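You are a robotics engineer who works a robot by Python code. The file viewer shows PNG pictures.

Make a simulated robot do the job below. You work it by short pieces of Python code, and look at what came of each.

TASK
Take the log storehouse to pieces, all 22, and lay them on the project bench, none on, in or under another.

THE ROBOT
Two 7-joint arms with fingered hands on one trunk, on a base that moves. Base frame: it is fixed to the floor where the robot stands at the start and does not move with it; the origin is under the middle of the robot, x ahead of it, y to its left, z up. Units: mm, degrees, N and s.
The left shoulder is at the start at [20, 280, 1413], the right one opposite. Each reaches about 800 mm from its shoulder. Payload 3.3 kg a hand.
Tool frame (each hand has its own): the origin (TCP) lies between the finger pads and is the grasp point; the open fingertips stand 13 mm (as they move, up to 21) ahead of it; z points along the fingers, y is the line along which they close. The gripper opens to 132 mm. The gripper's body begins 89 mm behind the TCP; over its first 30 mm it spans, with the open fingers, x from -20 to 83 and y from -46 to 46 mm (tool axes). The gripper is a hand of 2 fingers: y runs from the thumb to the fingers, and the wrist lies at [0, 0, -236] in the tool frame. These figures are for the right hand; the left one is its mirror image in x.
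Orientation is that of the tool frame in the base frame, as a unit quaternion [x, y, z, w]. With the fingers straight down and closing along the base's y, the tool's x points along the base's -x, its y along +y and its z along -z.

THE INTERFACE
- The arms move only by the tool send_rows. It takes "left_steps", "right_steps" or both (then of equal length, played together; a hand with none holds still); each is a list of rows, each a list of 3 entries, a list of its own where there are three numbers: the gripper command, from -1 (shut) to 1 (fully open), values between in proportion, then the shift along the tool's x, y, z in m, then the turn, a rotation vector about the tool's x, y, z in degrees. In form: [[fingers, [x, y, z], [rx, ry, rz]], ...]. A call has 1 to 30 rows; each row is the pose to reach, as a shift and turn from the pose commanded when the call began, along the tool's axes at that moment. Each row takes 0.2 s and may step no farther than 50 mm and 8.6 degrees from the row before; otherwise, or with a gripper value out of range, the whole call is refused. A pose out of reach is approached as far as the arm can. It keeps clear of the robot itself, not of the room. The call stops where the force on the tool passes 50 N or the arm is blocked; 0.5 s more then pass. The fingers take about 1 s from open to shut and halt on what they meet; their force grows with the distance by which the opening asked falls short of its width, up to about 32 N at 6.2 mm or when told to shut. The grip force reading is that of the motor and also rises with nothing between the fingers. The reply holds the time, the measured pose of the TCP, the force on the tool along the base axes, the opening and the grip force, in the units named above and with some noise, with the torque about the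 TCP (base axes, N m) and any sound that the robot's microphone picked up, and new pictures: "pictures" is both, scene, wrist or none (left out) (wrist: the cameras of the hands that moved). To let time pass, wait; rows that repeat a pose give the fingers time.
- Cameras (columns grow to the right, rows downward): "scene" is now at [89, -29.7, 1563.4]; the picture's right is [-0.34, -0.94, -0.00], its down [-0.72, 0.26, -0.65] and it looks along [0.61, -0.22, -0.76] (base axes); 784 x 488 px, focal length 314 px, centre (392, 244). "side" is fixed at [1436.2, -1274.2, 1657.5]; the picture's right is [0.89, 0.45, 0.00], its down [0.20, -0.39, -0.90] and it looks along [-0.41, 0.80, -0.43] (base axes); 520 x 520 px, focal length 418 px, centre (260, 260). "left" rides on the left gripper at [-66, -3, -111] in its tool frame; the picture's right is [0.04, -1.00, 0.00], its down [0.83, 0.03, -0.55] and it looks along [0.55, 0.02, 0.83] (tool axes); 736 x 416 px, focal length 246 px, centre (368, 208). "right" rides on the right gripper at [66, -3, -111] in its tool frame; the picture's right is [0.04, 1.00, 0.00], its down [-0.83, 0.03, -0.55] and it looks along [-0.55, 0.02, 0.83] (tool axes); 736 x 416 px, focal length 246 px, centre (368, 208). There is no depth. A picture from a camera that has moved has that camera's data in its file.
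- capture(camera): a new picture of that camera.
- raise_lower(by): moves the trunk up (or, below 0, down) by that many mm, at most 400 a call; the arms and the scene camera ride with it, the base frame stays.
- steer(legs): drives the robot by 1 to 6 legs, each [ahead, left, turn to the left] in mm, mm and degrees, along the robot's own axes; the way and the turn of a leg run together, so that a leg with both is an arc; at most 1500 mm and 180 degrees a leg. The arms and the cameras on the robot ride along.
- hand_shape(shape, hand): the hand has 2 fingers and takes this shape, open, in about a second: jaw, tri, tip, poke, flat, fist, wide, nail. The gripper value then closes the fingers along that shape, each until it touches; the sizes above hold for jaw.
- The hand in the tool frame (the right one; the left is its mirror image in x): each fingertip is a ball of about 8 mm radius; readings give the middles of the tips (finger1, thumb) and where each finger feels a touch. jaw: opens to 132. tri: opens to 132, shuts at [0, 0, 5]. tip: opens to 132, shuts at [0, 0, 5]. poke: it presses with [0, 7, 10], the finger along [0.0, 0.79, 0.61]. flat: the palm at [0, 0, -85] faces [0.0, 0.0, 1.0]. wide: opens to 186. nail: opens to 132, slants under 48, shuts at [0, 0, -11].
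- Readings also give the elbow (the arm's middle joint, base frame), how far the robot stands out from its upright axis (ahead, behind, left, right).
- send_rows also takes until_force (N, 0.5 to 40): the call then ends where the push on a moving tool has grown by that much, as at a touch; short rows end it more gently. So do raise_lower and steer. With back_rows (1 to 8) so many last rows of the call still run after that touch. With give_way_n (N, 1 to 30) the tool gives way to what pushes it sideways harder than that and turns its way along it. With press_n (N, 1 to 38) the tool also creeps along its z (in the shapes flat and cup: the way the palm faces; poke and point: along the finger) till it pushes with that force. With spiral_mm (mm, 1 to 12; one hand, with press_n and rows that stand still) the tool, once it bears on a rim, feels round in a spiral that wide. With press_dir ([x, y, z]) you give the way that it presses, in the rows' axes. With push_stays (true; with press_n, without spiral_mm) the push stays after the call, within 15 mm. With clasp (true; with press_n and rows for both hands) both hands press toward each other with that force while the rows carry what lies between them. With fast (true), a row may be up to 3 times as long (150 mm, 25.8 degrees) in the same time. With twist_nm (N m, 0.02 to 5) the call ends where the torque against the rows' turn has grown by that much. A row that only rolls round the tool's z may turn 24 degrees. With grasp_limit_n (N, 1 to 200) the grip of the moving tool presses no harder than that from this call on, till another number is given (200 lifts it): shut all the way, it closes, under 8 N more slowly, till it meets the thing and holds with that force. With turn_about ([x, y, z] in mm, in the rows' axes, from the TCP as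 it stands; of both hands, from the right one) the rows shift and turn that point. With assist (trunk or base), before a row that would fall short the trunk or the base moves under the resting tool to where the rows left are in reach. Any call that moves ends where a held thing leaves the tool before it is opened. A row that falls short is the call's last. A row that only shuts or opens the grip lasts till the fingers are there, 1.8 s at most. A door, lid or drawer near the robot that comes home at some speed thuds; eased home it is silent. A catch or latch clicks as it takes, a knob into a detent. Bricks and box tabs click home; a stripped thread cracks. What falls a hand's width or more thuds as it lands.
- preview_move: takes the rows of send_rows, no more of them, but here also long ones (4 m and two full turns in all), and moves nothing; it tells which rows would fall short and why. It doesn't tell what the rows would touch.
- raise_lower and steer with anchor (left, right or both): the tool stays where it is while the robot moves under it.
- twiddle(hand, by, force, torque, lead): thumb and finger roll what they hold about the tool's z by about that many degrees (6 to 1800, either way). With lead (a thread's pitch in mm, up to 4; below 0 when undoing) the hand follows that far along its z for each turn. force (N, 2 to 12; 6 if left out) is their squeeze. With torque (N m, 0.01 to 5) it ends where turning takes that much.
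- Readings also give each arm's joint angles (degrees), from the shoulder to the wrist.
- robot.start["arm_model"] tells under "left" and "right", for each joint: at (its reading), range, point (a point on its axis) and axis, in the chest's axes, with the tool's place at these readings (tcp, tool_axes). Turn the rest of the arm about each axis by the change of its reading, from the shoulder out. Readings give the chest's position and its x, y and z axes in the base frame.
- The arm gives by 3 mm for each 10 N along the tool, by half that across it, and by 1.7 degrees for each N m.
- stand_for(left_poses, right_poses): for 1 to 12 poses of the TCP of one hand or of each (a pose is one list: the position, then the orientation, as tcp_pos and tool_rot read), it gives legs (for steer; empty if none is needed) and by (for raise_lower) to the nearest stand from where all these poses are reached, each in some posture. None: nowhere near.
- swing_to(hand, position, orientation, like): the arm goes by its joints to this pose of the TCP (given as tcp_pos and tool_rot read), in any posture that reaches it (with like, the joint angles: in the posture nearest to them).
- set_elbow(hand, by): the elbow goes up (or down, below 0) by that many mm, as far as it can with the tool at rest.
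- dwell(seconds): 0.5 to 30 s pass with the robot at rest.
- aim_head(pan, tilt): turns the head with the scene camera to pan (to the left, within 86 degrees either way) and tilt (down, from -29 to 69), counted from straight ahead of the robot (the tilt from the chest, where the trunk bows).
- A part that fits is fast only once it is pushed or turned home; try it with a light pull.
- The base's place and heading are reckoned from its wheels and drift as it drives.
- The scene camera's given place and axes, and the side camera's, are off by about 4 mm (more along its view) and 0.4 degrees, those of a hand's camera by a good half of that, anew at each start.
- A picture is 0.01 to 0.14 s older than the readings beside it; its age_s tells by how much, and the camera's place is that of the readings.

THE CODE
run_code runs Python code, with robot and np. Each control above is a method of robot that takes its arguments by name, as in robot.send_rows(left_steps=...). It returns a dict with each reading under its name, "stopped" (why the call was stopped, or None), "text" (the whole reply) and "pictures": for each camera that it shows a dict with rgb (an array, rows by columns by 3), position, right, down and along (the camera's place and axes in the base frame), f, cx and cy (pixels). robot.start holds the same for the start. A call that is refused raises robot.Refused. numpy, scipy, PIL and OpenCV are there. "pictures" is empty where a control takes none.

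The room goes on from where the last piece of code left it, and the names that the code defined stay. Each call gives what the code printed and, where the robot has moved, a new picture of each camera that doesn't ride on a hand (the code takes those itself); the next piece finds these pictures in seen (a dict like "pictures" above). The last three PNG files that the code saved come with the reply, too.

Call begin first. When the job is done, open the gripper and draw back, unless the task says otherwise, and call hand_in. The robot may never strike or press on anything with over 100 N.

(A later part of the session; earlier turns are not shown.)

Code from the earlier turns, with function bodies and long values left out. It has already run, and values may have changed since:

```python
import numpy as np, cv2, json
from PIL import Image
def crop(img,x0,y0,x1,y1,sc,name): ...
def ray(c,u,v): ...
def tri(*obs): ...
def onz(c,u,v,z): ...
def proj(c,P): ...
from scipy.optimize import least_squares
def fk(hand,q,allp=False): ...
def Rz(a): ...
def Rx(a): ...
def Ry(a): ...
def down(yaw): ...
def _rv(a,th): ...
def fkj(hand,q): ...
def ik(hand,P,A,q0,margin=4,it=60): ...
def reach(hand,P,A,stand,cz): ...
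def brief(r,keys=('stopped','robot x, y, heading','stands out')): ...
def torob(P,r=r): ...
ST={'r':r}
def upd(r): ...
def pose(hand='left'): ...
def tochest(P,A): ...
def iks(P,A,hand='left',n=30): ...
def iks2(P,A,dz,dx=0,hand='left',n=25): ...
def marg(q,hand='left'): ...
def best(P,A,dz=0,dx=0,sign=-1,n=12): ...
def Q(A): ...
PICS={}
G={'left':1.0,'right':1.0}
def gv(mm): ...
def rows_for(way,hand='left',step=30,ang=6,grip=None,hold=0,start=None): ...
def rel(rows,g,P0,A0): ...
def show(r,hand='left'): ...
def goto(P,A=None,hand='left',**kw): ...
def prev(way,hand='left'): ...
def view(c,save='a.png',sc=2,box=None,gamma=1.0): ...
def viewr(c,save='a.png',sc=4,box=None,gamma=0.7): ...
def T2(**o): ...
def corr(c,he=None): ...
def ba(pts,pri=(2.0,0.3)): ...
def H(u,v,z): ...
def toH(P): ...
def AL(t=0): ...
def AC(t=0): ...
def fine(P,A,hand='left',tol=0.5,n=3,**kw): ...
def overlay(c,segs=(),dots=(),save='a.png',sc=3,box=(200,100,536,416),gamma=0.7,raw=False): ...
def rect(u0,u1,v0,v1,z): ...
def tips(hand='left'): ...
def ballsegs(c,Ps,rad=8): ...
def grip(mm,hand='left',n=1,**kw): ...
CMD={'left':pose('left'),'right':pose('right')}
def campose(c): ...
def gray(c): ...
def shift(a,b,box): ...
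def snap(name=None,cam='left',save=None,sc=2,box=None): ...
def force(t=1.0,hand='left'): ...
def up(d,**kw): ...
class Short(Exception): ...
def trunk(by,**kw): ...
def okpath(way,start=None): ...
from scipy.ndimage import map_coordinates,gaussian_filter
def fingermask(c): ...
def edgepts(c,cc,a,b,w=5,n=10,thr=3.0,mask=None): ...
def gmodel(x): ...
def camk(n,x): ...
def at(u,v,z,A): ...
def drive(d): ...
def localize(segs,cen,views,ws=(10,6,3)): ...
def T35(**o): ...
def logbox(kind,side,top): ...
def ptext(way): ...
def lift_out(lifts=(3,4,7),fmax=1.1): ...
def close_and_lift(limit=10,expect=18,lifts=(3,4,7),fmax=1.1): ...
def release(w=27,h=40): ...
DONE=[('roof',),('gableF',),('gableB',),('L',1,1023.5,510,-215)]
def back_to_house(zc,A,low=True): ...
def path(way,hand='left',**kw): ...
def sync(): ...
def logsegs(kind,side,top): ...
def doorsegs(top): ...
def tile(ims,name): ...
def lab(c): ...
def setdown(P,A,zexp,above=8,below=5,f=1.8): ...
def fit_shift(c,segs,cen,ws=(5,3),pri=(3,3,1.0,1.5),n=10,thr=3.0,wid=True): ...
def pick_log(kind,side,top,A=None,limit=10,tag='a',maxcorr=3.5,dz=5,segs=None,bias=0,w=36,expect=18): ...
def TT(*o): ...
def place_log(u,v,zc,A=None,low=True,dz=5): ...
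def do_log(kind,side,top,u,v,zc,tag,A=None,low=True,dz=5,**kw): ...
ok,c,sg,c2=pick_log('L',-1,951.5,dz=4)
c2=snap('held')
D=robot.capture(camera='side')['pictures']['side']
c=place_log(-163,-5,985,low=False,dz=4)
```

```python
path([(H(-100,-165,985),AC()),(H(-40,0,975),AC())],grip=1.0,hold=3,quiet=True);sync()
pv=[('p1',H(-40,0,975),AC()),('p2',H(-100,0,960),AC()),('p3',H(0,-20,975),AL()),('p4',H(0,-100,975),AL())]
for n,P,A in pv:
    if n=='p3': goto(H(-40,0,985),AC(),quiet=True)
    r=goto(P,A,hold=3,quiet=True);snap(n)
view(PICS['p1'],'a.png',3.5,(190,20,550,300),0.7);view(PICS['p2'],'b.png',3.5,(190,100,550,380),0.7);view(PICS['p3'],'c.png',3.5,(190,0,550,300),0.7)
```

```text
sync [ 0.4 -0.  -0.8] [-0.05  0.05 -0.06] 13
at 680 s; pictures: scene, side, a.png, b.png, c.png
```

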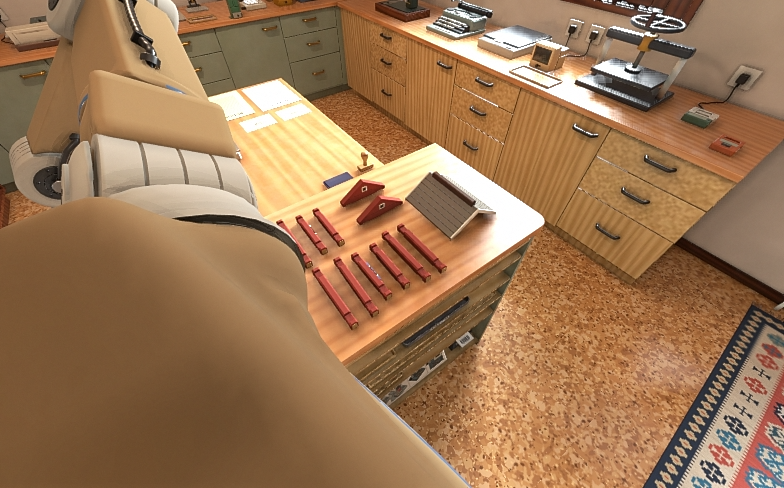

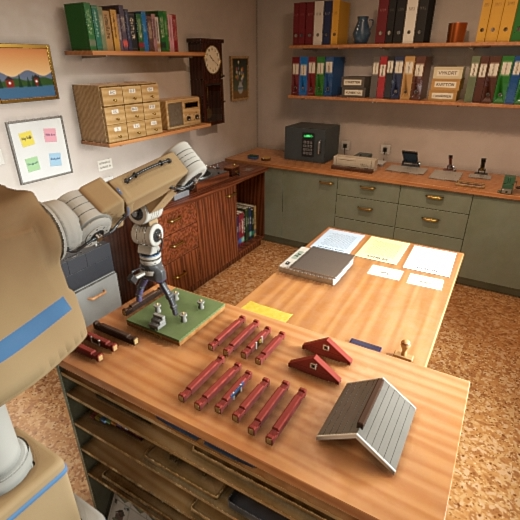

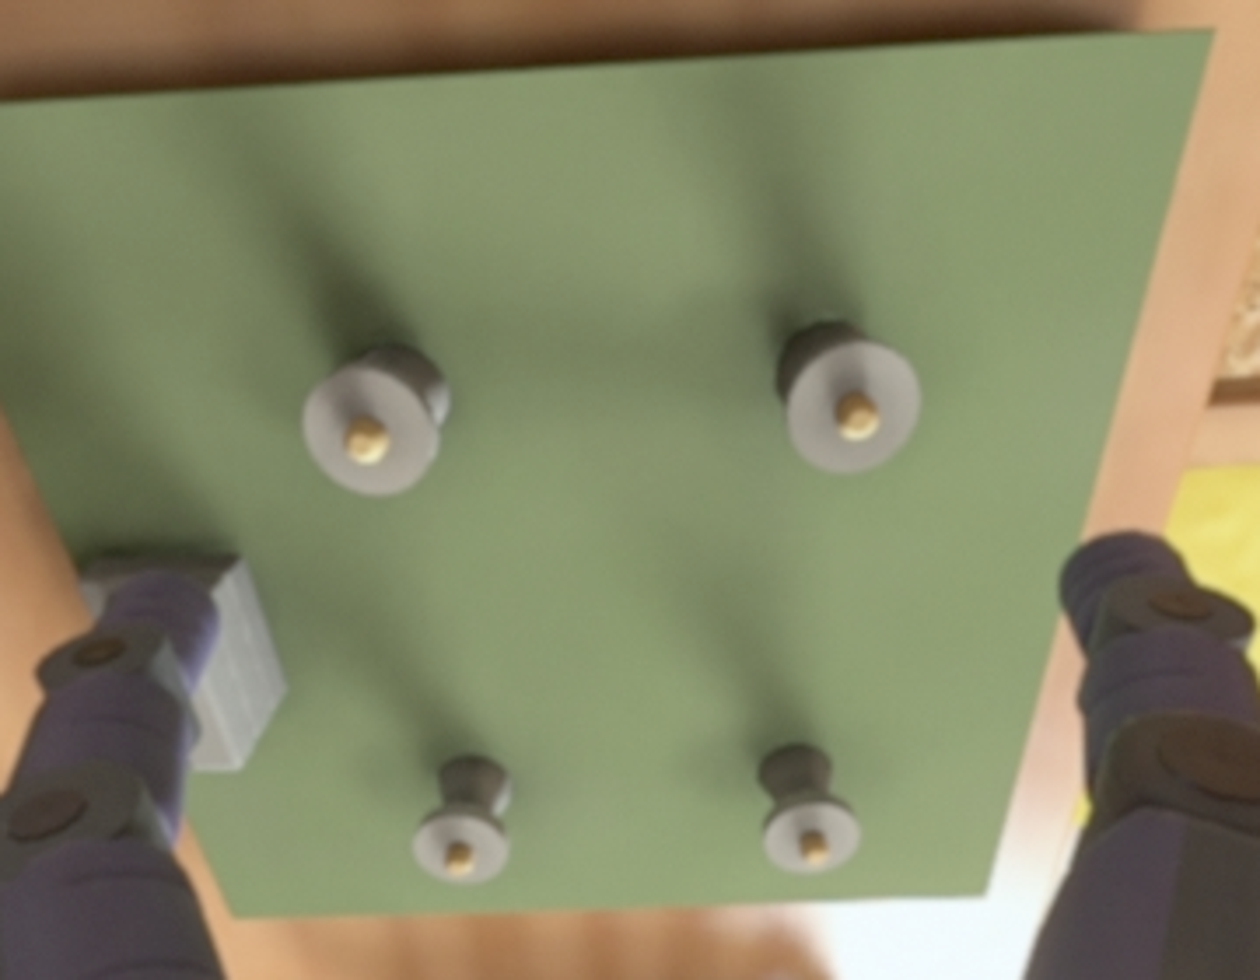

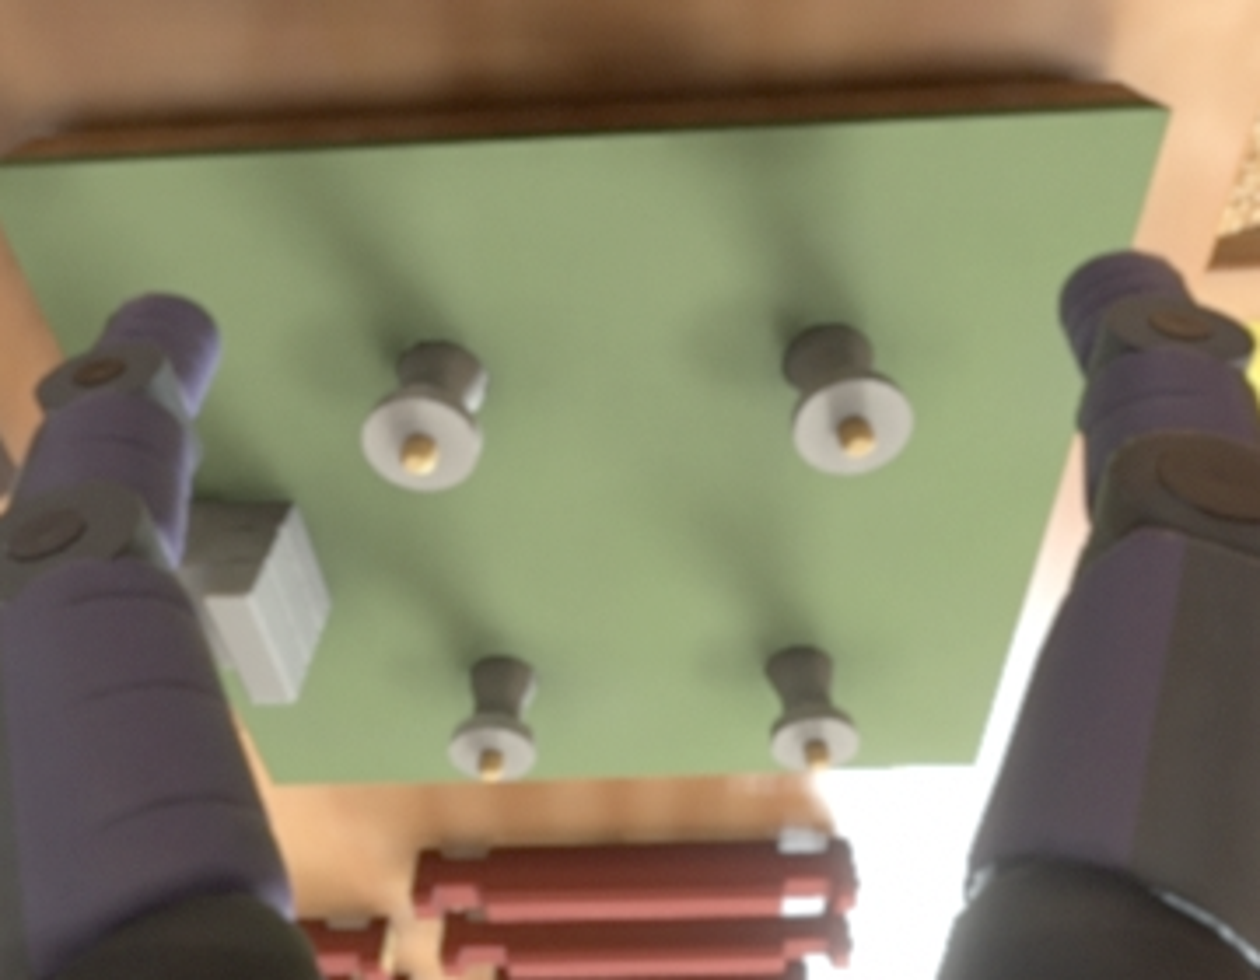

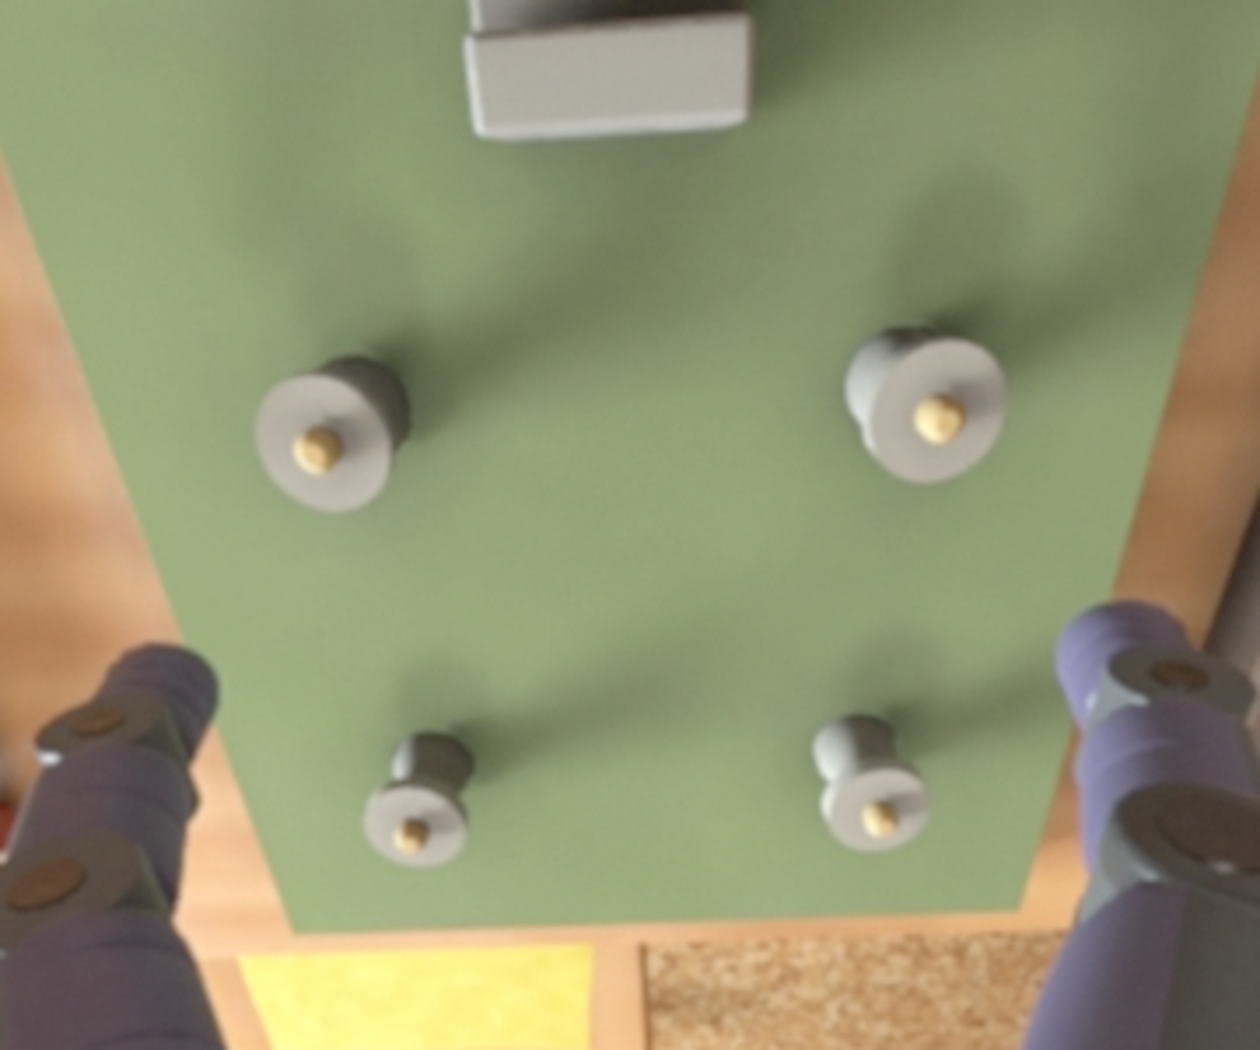

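```python
ob={(-1,-1):[(372,428),(422,442),(937,408)],(-1,1):[(853,404),(852,424),(877,808)],(1,-1):[(461,847),(492,752),(325,442)],(1,1):[(811,836),(815,742),(415,825)]}
POST={}
for k,(a,b,c_) in ob.items():
    x,e=TT(('p1',190+a[0]/3.5,20+a[1]/3.5),('p2',190+b[0]/3.5,100+b[1]/3.5),('p3',190+c_[0]/3.5,c_[1]/3.5));POST[k]=x;print(k,x,e)
cc=corr(PICS['p1']);print('cap dia',np.linalg.norm(onz(cc,190+786/3.5,20+404/3.5,928)-onz(cc,190+921/3.5,20+404/3.5,928)))
cc=corr(PICS['p2']);print('foot dia',np.linalg.norm(onz(cc,190+782/3.5,100+362/3.5,903)-onz(cc,190+873/3.5,100+358/3.5,903)), 'waist',np.linalg.norm(onz(cc,190+780/3.5,100+700/3.5,918)-onz(cc,190+830/3.5,100+700/3.5,918)))
def circ(u,v,z,r,n=16):
    p=[H(u+r*np.cos(a),v+r*np.sin(a),z) for a in np.linspace(0,2*np.pi,n+1)];return list(zip(p[:-1],p[1:]))
u,v,_=POST[(1,-1)];A=AL()
goto(at(u,v,975,A),A,grip=gv(40),quiet=True);goto(at(u,v,950,A),A,hold=3);c=snap('ph')
overlay(c,circ(u,v,928,12)+ballsegs(c,c['tips']),box=(290,100,450,240),sc=6,save='a.png')
```

```text
(-1, -1) [-56.2 -47.  927. ] [1.0, 0.9, 0.2]
(-1, 1) [-56.   44.  926.6] [1.5, 1.0, 0.8]
(1, -1) [ 54.  -47.  928.4] [1.1, 1.0, 0.2]
(1, 1) [ 54.7  43.7 927.7] [1.7, 1.4, 0.3]
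cap dia 24.98079262153226
foot dia 20.946837470129026 waist 14.289856542316993
P [ 714.6 -374.2  949.7] z [-0.001  0.004 -1.   ] y [ 0.998 -0.066 -0.002] F [0.5, 0.1, -0.5] gap 39.4 gf 0.0 q [-31, 109, -90, 104, 31, 4, 93]
at 683 s; pictures: scene, side, a.png
```

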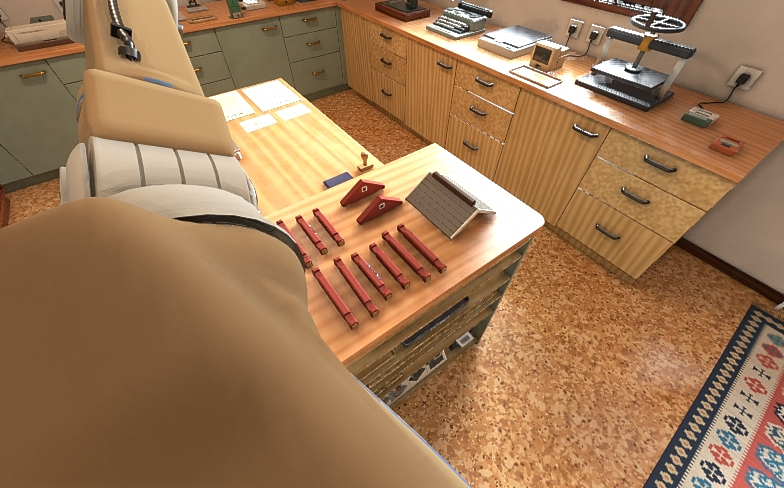

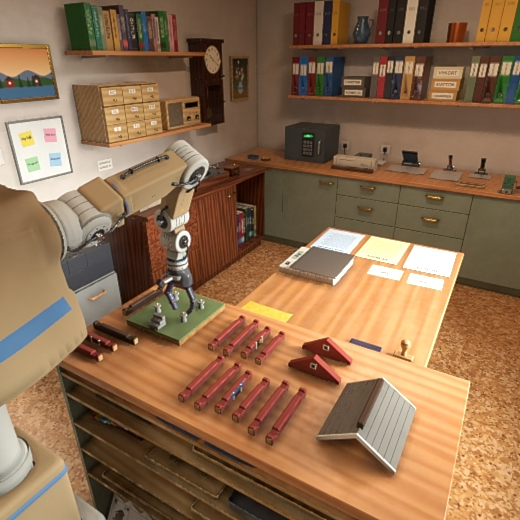

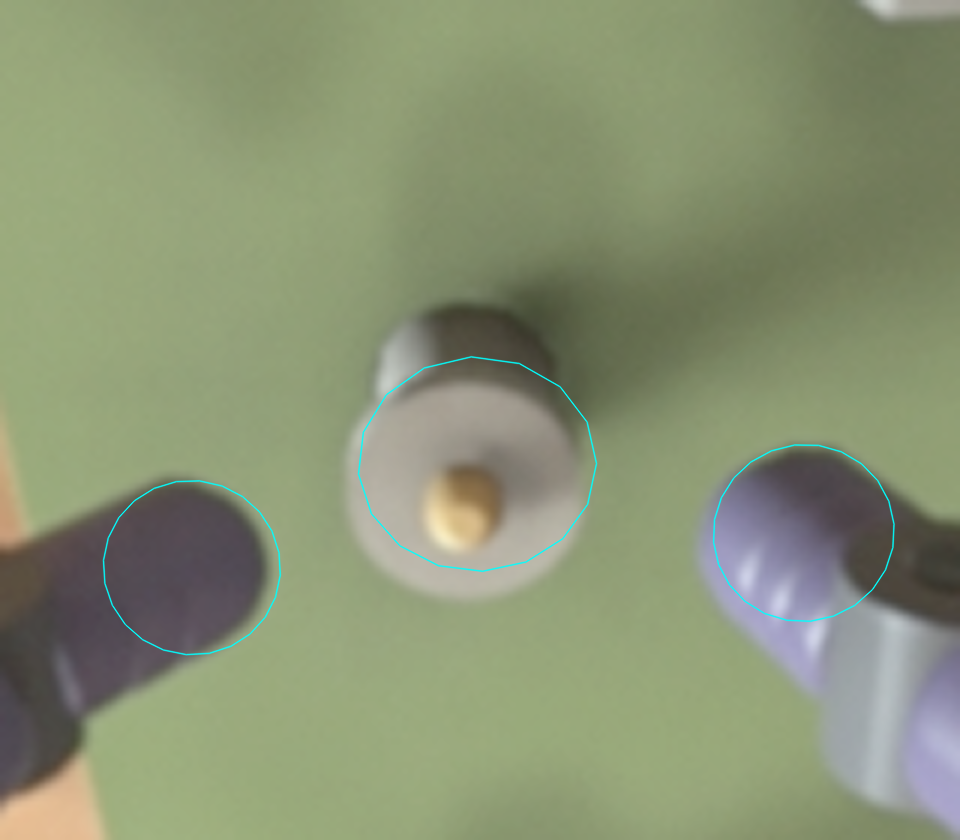

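```python
ZC=927.7
def fit_cap(c,u,v,z=ZC,rad=12.2):
    cc=corr(c);x=np.array([u,v,rad],float);im=gaussian_filter(c['rgb'].astype(float),(0.7,0.7,0))
    F=np.stack([(im[...,1]-0.5*im[...,0]-0.5*im[...,2])*1.5,im.mean(2)*0.6],-1)
    for w in (8,5,3):
        ob=[]
        for a in np.linspace(0,2*np.pi,40,endpoint=False):
            e=np.array([np.cos(a),np.sin(a),0]);p=proj(cc,H(*(np.r_[x[:2],z]+e*x[2])));t=proj(cc,H(*(np.r_[x[:2],z]+e*x[2]+0.5*np.array([-e[1],e[0],0]))))-p
            nn=np.array([t[1],-t[0]]);nn/=np.linalg.norm(nn);nn*=np.sign(nn@(p-proj(cc,H(x[0],x[1],z))))
            ss=np.arange(-w-1,w+1.01,0.25);q=p+ss[:,None]*nn-0.5
            pr=np.stack([map_coordinates(F[...,j],[q[:,1],q[:,0]],order=1) for j in range(2)],1);d=(pr[8:]-pr[:-8])/2
            gr=np.maximum(d[:,0],0)+np.maximum(-d[:,1],0);i=np.argmax(gr)
            if gr[i]>4 and 0<i<len(gr)-1: ob.append((e,p+nn*ss[4:-4][i],nn))
        def res(x): return np.r_[[(proj(cc,H(*(np.r_[x[:2],z]+e*x[2])))-p)@nn/0.5 for e,p,nn in ob],(x[2]-rad)/0.3]
        f=least_squares(res,x,loss='cauchy');x=f.x
    return x,np.median(np.abs(f.fun))*0.5,len(ob)
x,e,n=fit_cap(c,u,v);print(x.round(2),e,n)
overlay(c,circ(x[0],x[1],ZC,x[2]),box=(290,100,450,240),sc=4,save='a.png')
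assert e<0.6 and np.hypot(x[0]-u,x[1]-v)<5
YOFF=-0.5
r=goto(at(x[0],x[1],921,A),A,step=3,until_force=2.5,hold=3);c=snap('pl')
x2,e,n=fit_cap(c,x[0],x[1]);print(x2.round(2),e,n)
overlay(c,circ(x2[0],x2[1],ZC,x2[2])+ballsegs(c,c['tips'])+[(H(x2[0],x2[1],902),H(x2[0],x2[1],935))],dots=[H(x2[0],x2[1],916)],box=(290,120,450,260),sc=6,save='b.png')
```

```text
[ 55.4  -43.82  12.28] 0.1732197616473935 39
P [ 716.7 -368.5  922.6] z [-0.001  0.004 -1.   ] y [ 0.998 -0.066 -0.002] F [-0.7, 0.4, 0.6] gap 39.8 gf 0.1 q [-30, 104, -87, 100, 27, 4, 94] 
[ 54.5  -45.21  12.21] 0.2132180336158016 40
at 685 s; pictures: scene, side, a.png, b.png
```

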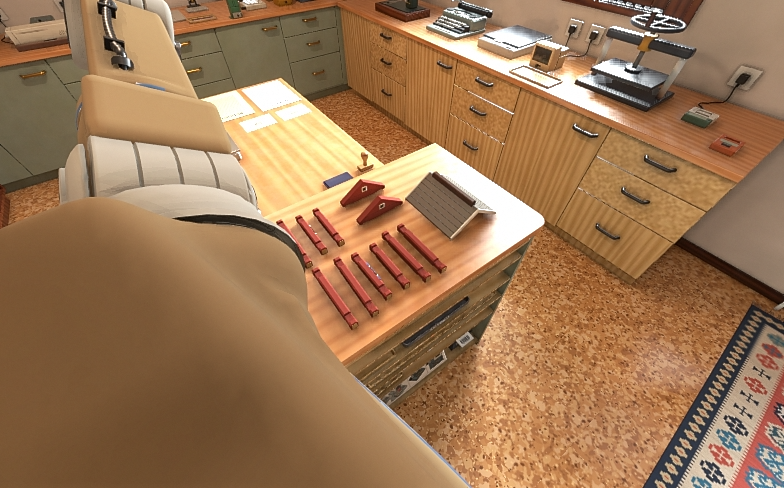

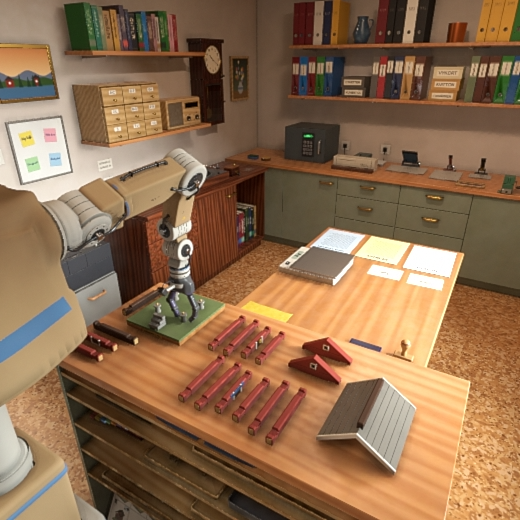

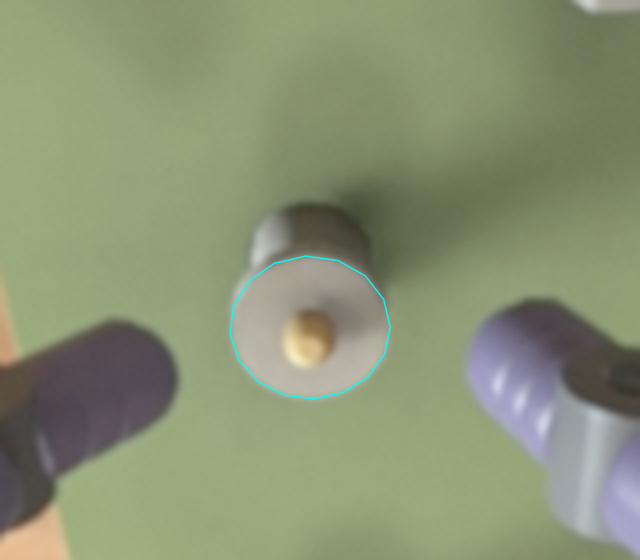

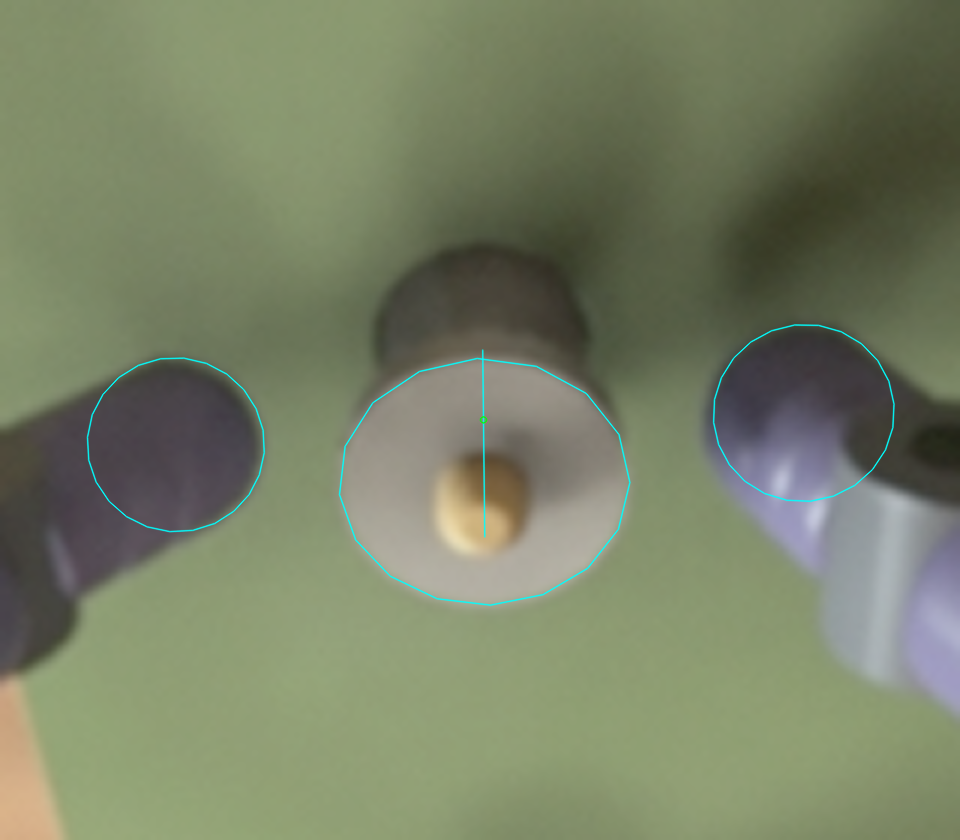

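```python
YOFF=0.0
goto(at(x2[0],x2[1],921,A),A,step=1,hold=2,quiet=True,check=False)
r=grip(0,grasp_limit_n=6);F=force(0.8);print(r['left_finger_gap'],r['left_grip_force'],r.get('left_touch'),r['left_fingertips'],F)
c=snap('pc');view(c,'a.png',6,(290,120,450,260),0.7)
for d in (1,1,2,3,5):
    r=up(d,step=1,hold=3,quiet=True,until_force=3,check=False);F=np.array(r.get('left_mean force',r['left_ft_force']))
    print('  z',round(CMD['left'][0][2],1),F,r['left_finger_gap'],r.get('left_touch'),r['stopped'] or '')
    if r['stopped'] or F[2]<-2: break
c=snap('pc2');view(c,'b.png',6,(290,120,450,260),0.7)
D=robot.capture(camera='side')['pictures']['side'];view(D,'c.png',8,(115,260,235,350))
```

```text
12.8 5.8 [[-1.5, 11.7, 3.6], [-0.1, -5.5, 6.4]] [[0.6, 16.2, 5.1], [0.0, -12.1, 4.3]] [-0.43  0.22  0.08]
  z 922.0 [-0.56 -0.03 -0.48] 12.2 [[-0.6, 11.6, 3.6], [-0.3, -5.6, 6.0]] 
  z 923.0 [-0.96  0.25  0.14] 12.1 [[-0.9, 11.0, 3.3], [-1.4, -6.0, 6.1]] 
  z 925.0 [-0.07  0.02  0.36] 12.1 [[-0.8, 10.9, 5.0], [-0.6, -5.9, 5.2]] 
  z 928.0 [0.06 0.18 0.09] 12.1 [[-1.2, 11.0, 5.3], [-0.6, -5.5, 5.9]] 
  z 933.0 [ 0.05 -0.21 -0.16] 12.1 [[-0.3, 9.8, 5.6], [-1.3, -6.4, 5.0]]
at 695 s; pictures: scene, side, a.png, b.png, c.png
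```

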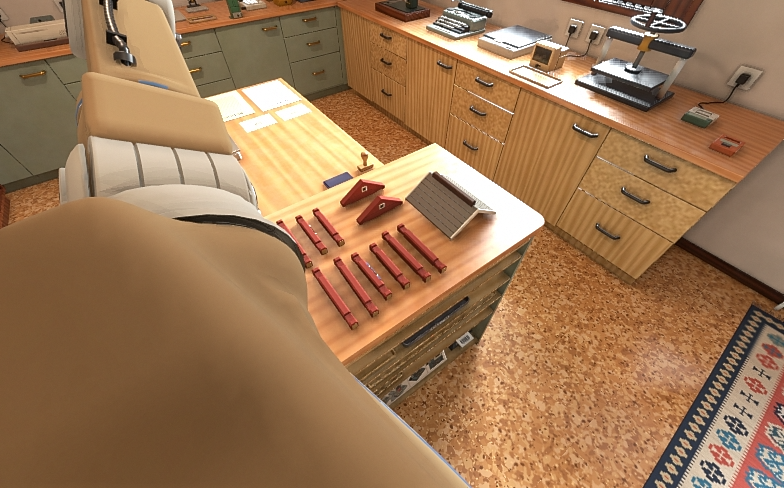

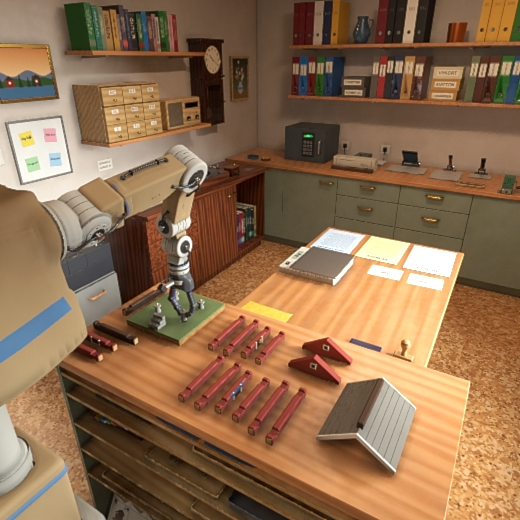

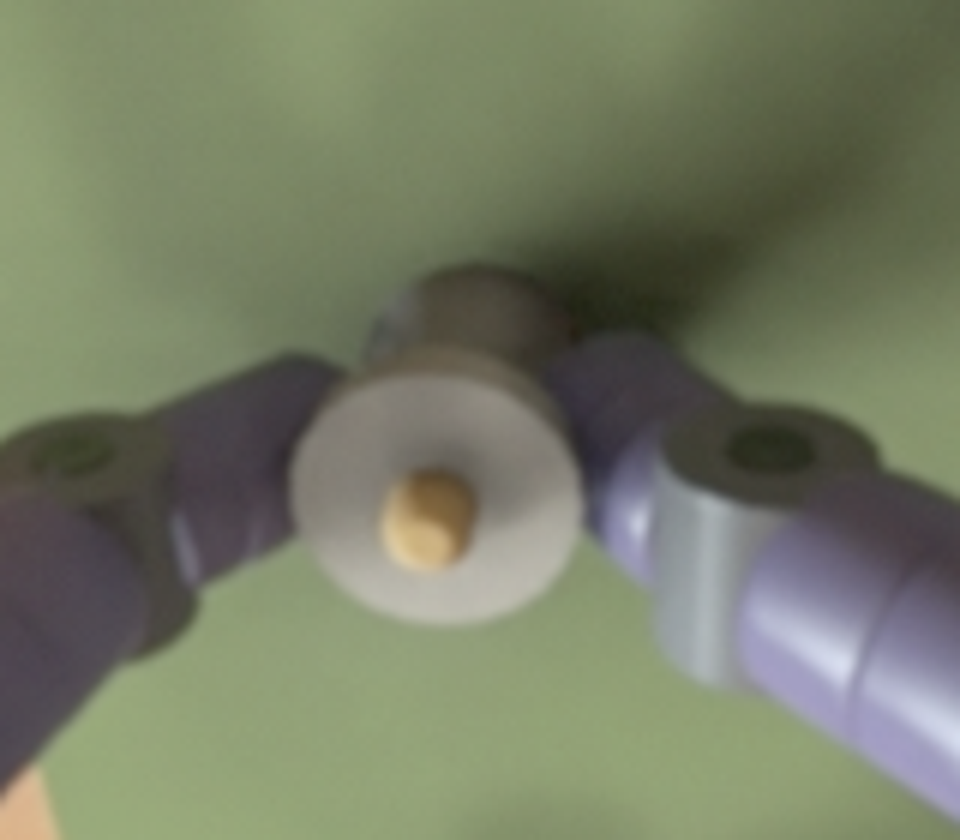

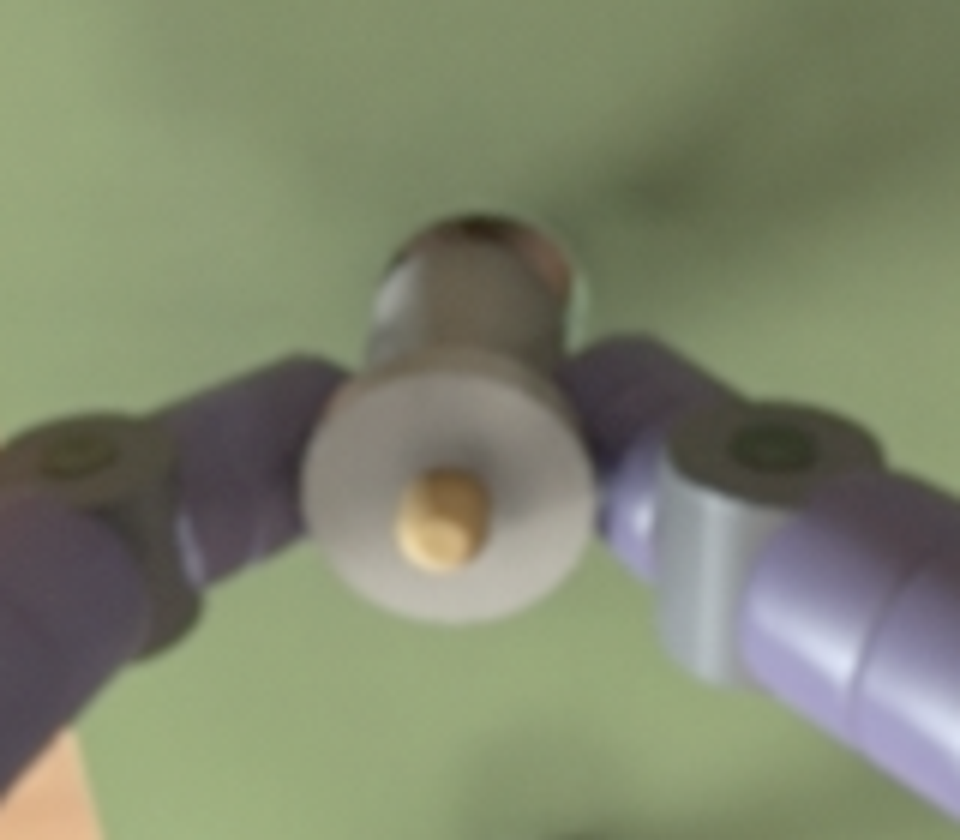

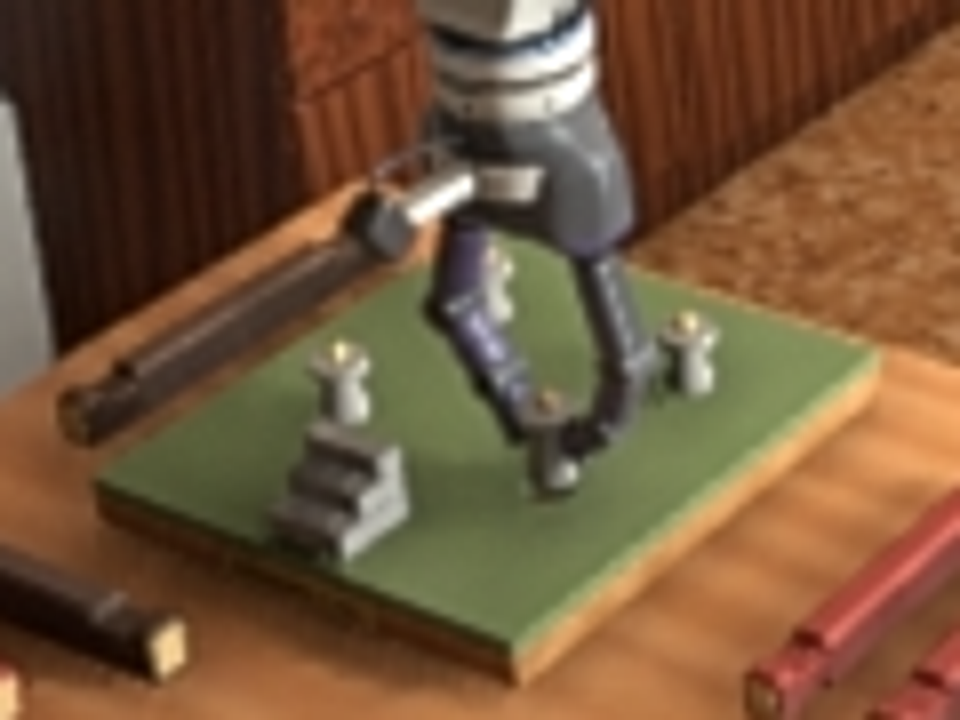

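```python
r=up(12,step=2,hold=1,quiet=True,until_force=3);r=up(25,step=6,hold=2)
c=snap('pc3');view(c,'a.png',6,(290,100,450,260),0.7)
D=robot.capture(camera='side')['pictures']['side'];view(D,'c.png',10,(135,265,225,345))
```

```text
P [ 717.7 -371.3  970.6] z [-0.001  0.004 -1.   ] y [ 0.998 -0.066 -0.002] F [-0.9, -0.7, 0.5] gap 12.1 gf 6.0 q [-32, 112, -92, 106, 34, 5, 94] 
   > left_touch: [[-1.7, 10.2, 5.6], [-0.7, -7.0, 5.0]]
at 699 s; pictures: scene, side, a.png, c.png
```

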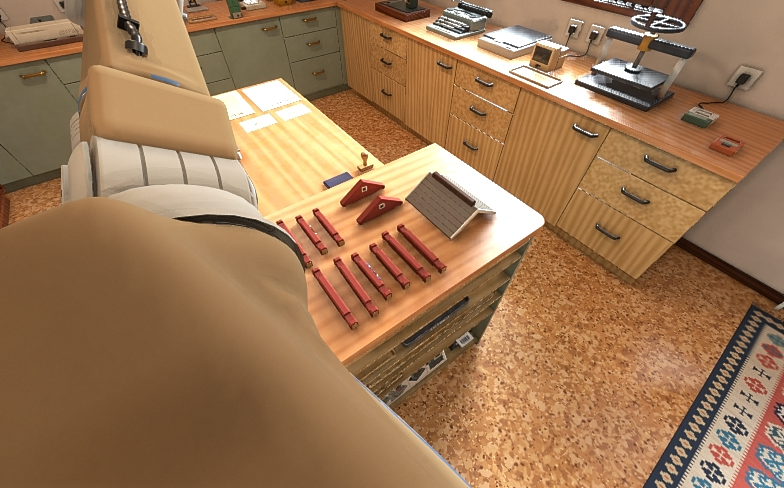

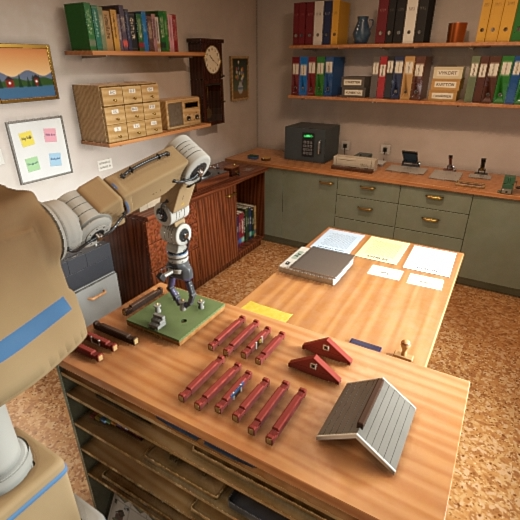

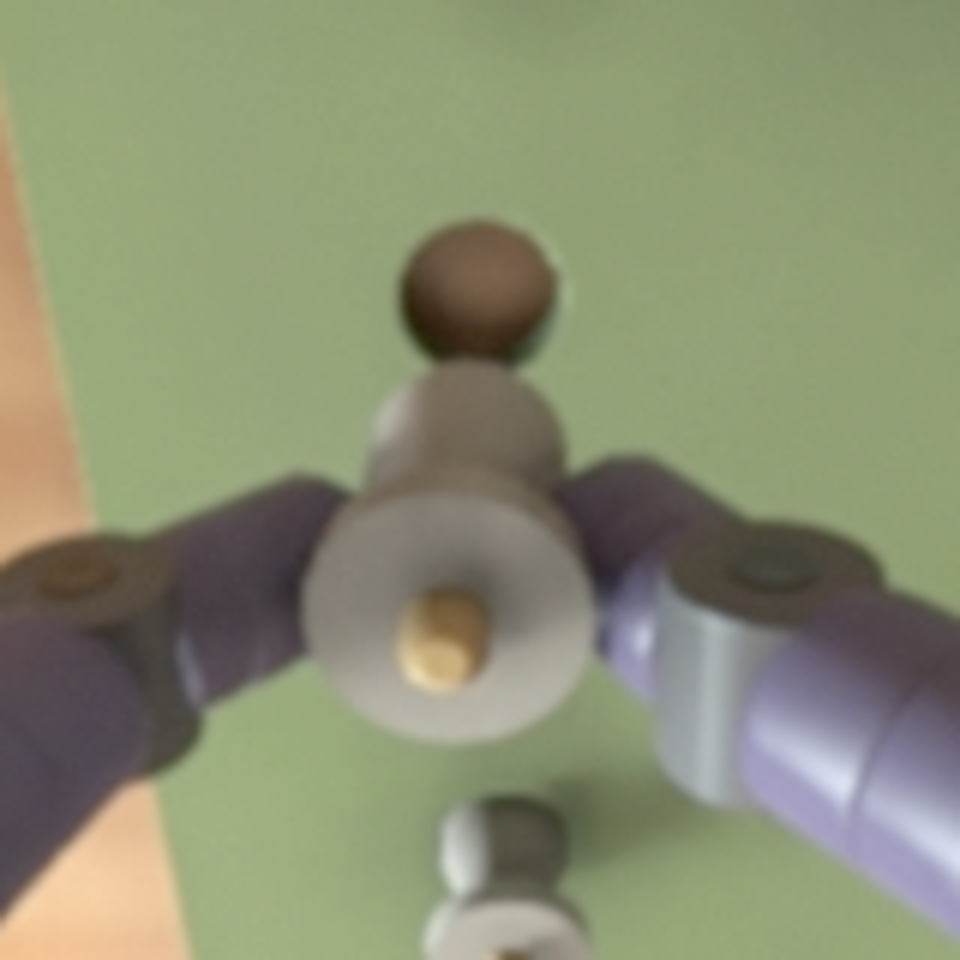

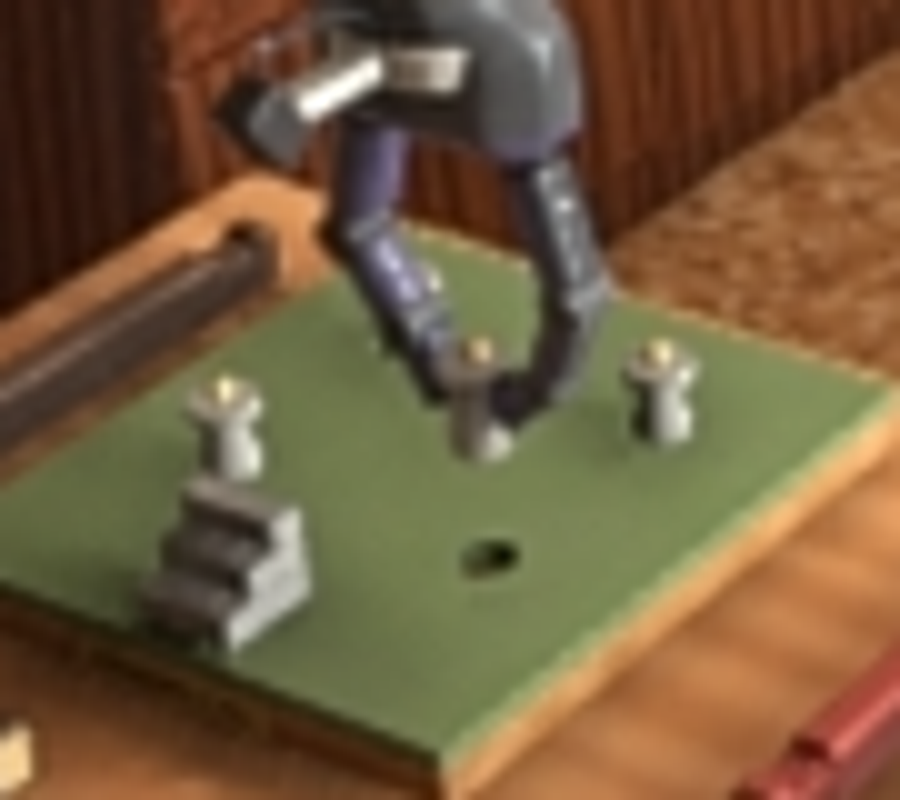

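```python
def setdown2(P,A,zexp,above=10,below=8,f=1.5):
    goto([P[0],P[1],zexp+above],A,step=12,hold=1,quiet=True)
    r=goto([P[0],P[1],zexp-below],A,step=0.8,until_force=f,quiet=True);st=bool(r['stopped'])
    F=force(1.0);k=0
    while F[2]<0.25 and k<6:
        up(-0.4,hold=1,quiet=True,check=False);F=force(1.0);k+=1
    z=pose()[0][2];print('down at z',z,'cmd',round(CMD['left'][0][2],1),'exp',zexp,'F',F,'stopped',st,'extra',k,ST['r'].get('left_touch'))
    return F[2]>=0.25,z,F
r=path([(H(110,-130,972),AL()),(H(190,-195,945),AL())],step=18)
ok,z,F=setdown2(H(190,-195,0),AL(),901,above=12,below=8)
c=snap('pd');view(c,'a.png',6,(290,100,450,260),0.7)
```

```text
P [ 840.5 -531.6  945.9] z [-0.001  0.004 -1.   ] y [ 0.998 -0.066 -0.002] F [0.0, 0.5, -0.3] gap 12.2 gf 6.2 q [-38, 116, -44, 134, -5, -24, 112] 
   > left_touch: [[-0.9, 9.6, 5.0], [-1.0, -7.5, 5.2]]
down at z 904.8 cmd 906.1 exp 901 F [0.09 0.16 1.01] stopped True extra 1 [[-0.7, 9.9, 4.8], [-0.7, -5.7, 3.9]]
at 708 s; pictures: scene, side, a.png
```

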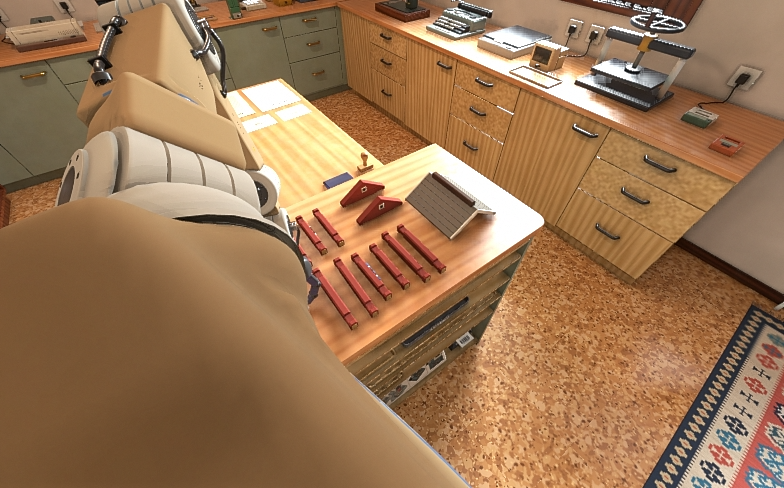

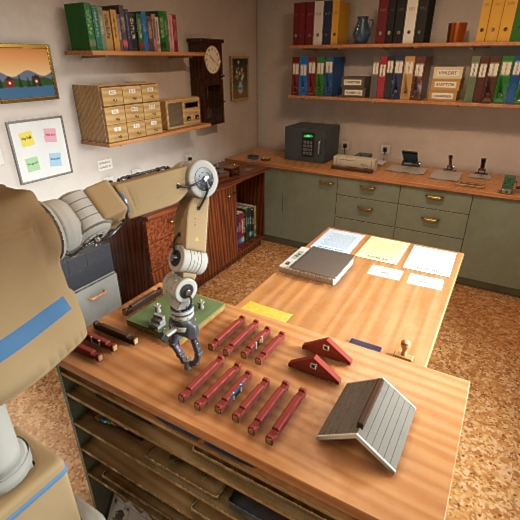

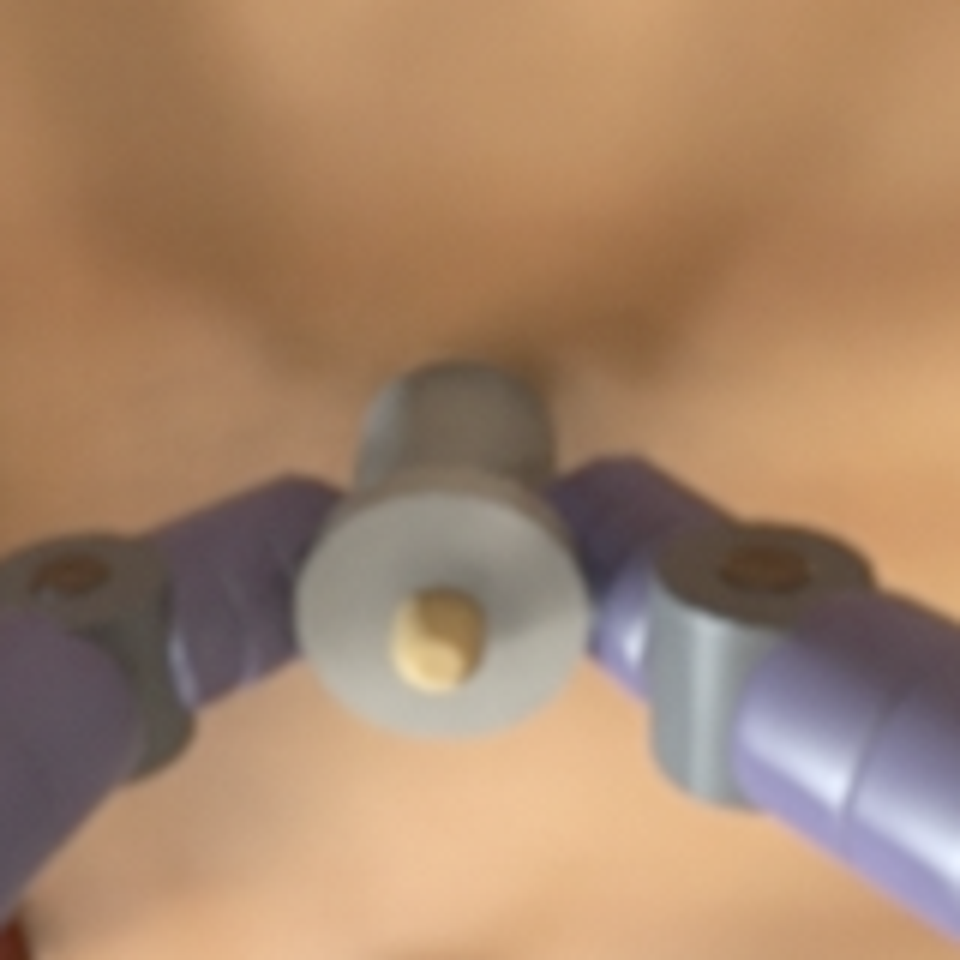

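```python
def slow_open(ws=(16,20,24,30,37,44)):
    rows=[[gv(w),[0,0,0],[0,0,0]] for w in ws]+[[gv(ws[-1]),[0,0,0],[0,0,0]]]*2
    G['left']=gv(ws[-1]);r=upd(robot.send_rows(left_steps=rows));print('open',r['left_finger_gap'],r.get('left_touch'),r['stopped']);return r
slow_open()
c=snap('pe');view(c,'a.png',5,(270,100,470,260),0.7)
```

```text
open 43.8 None None
at 711 s; pictures: scene, side, a.png
```

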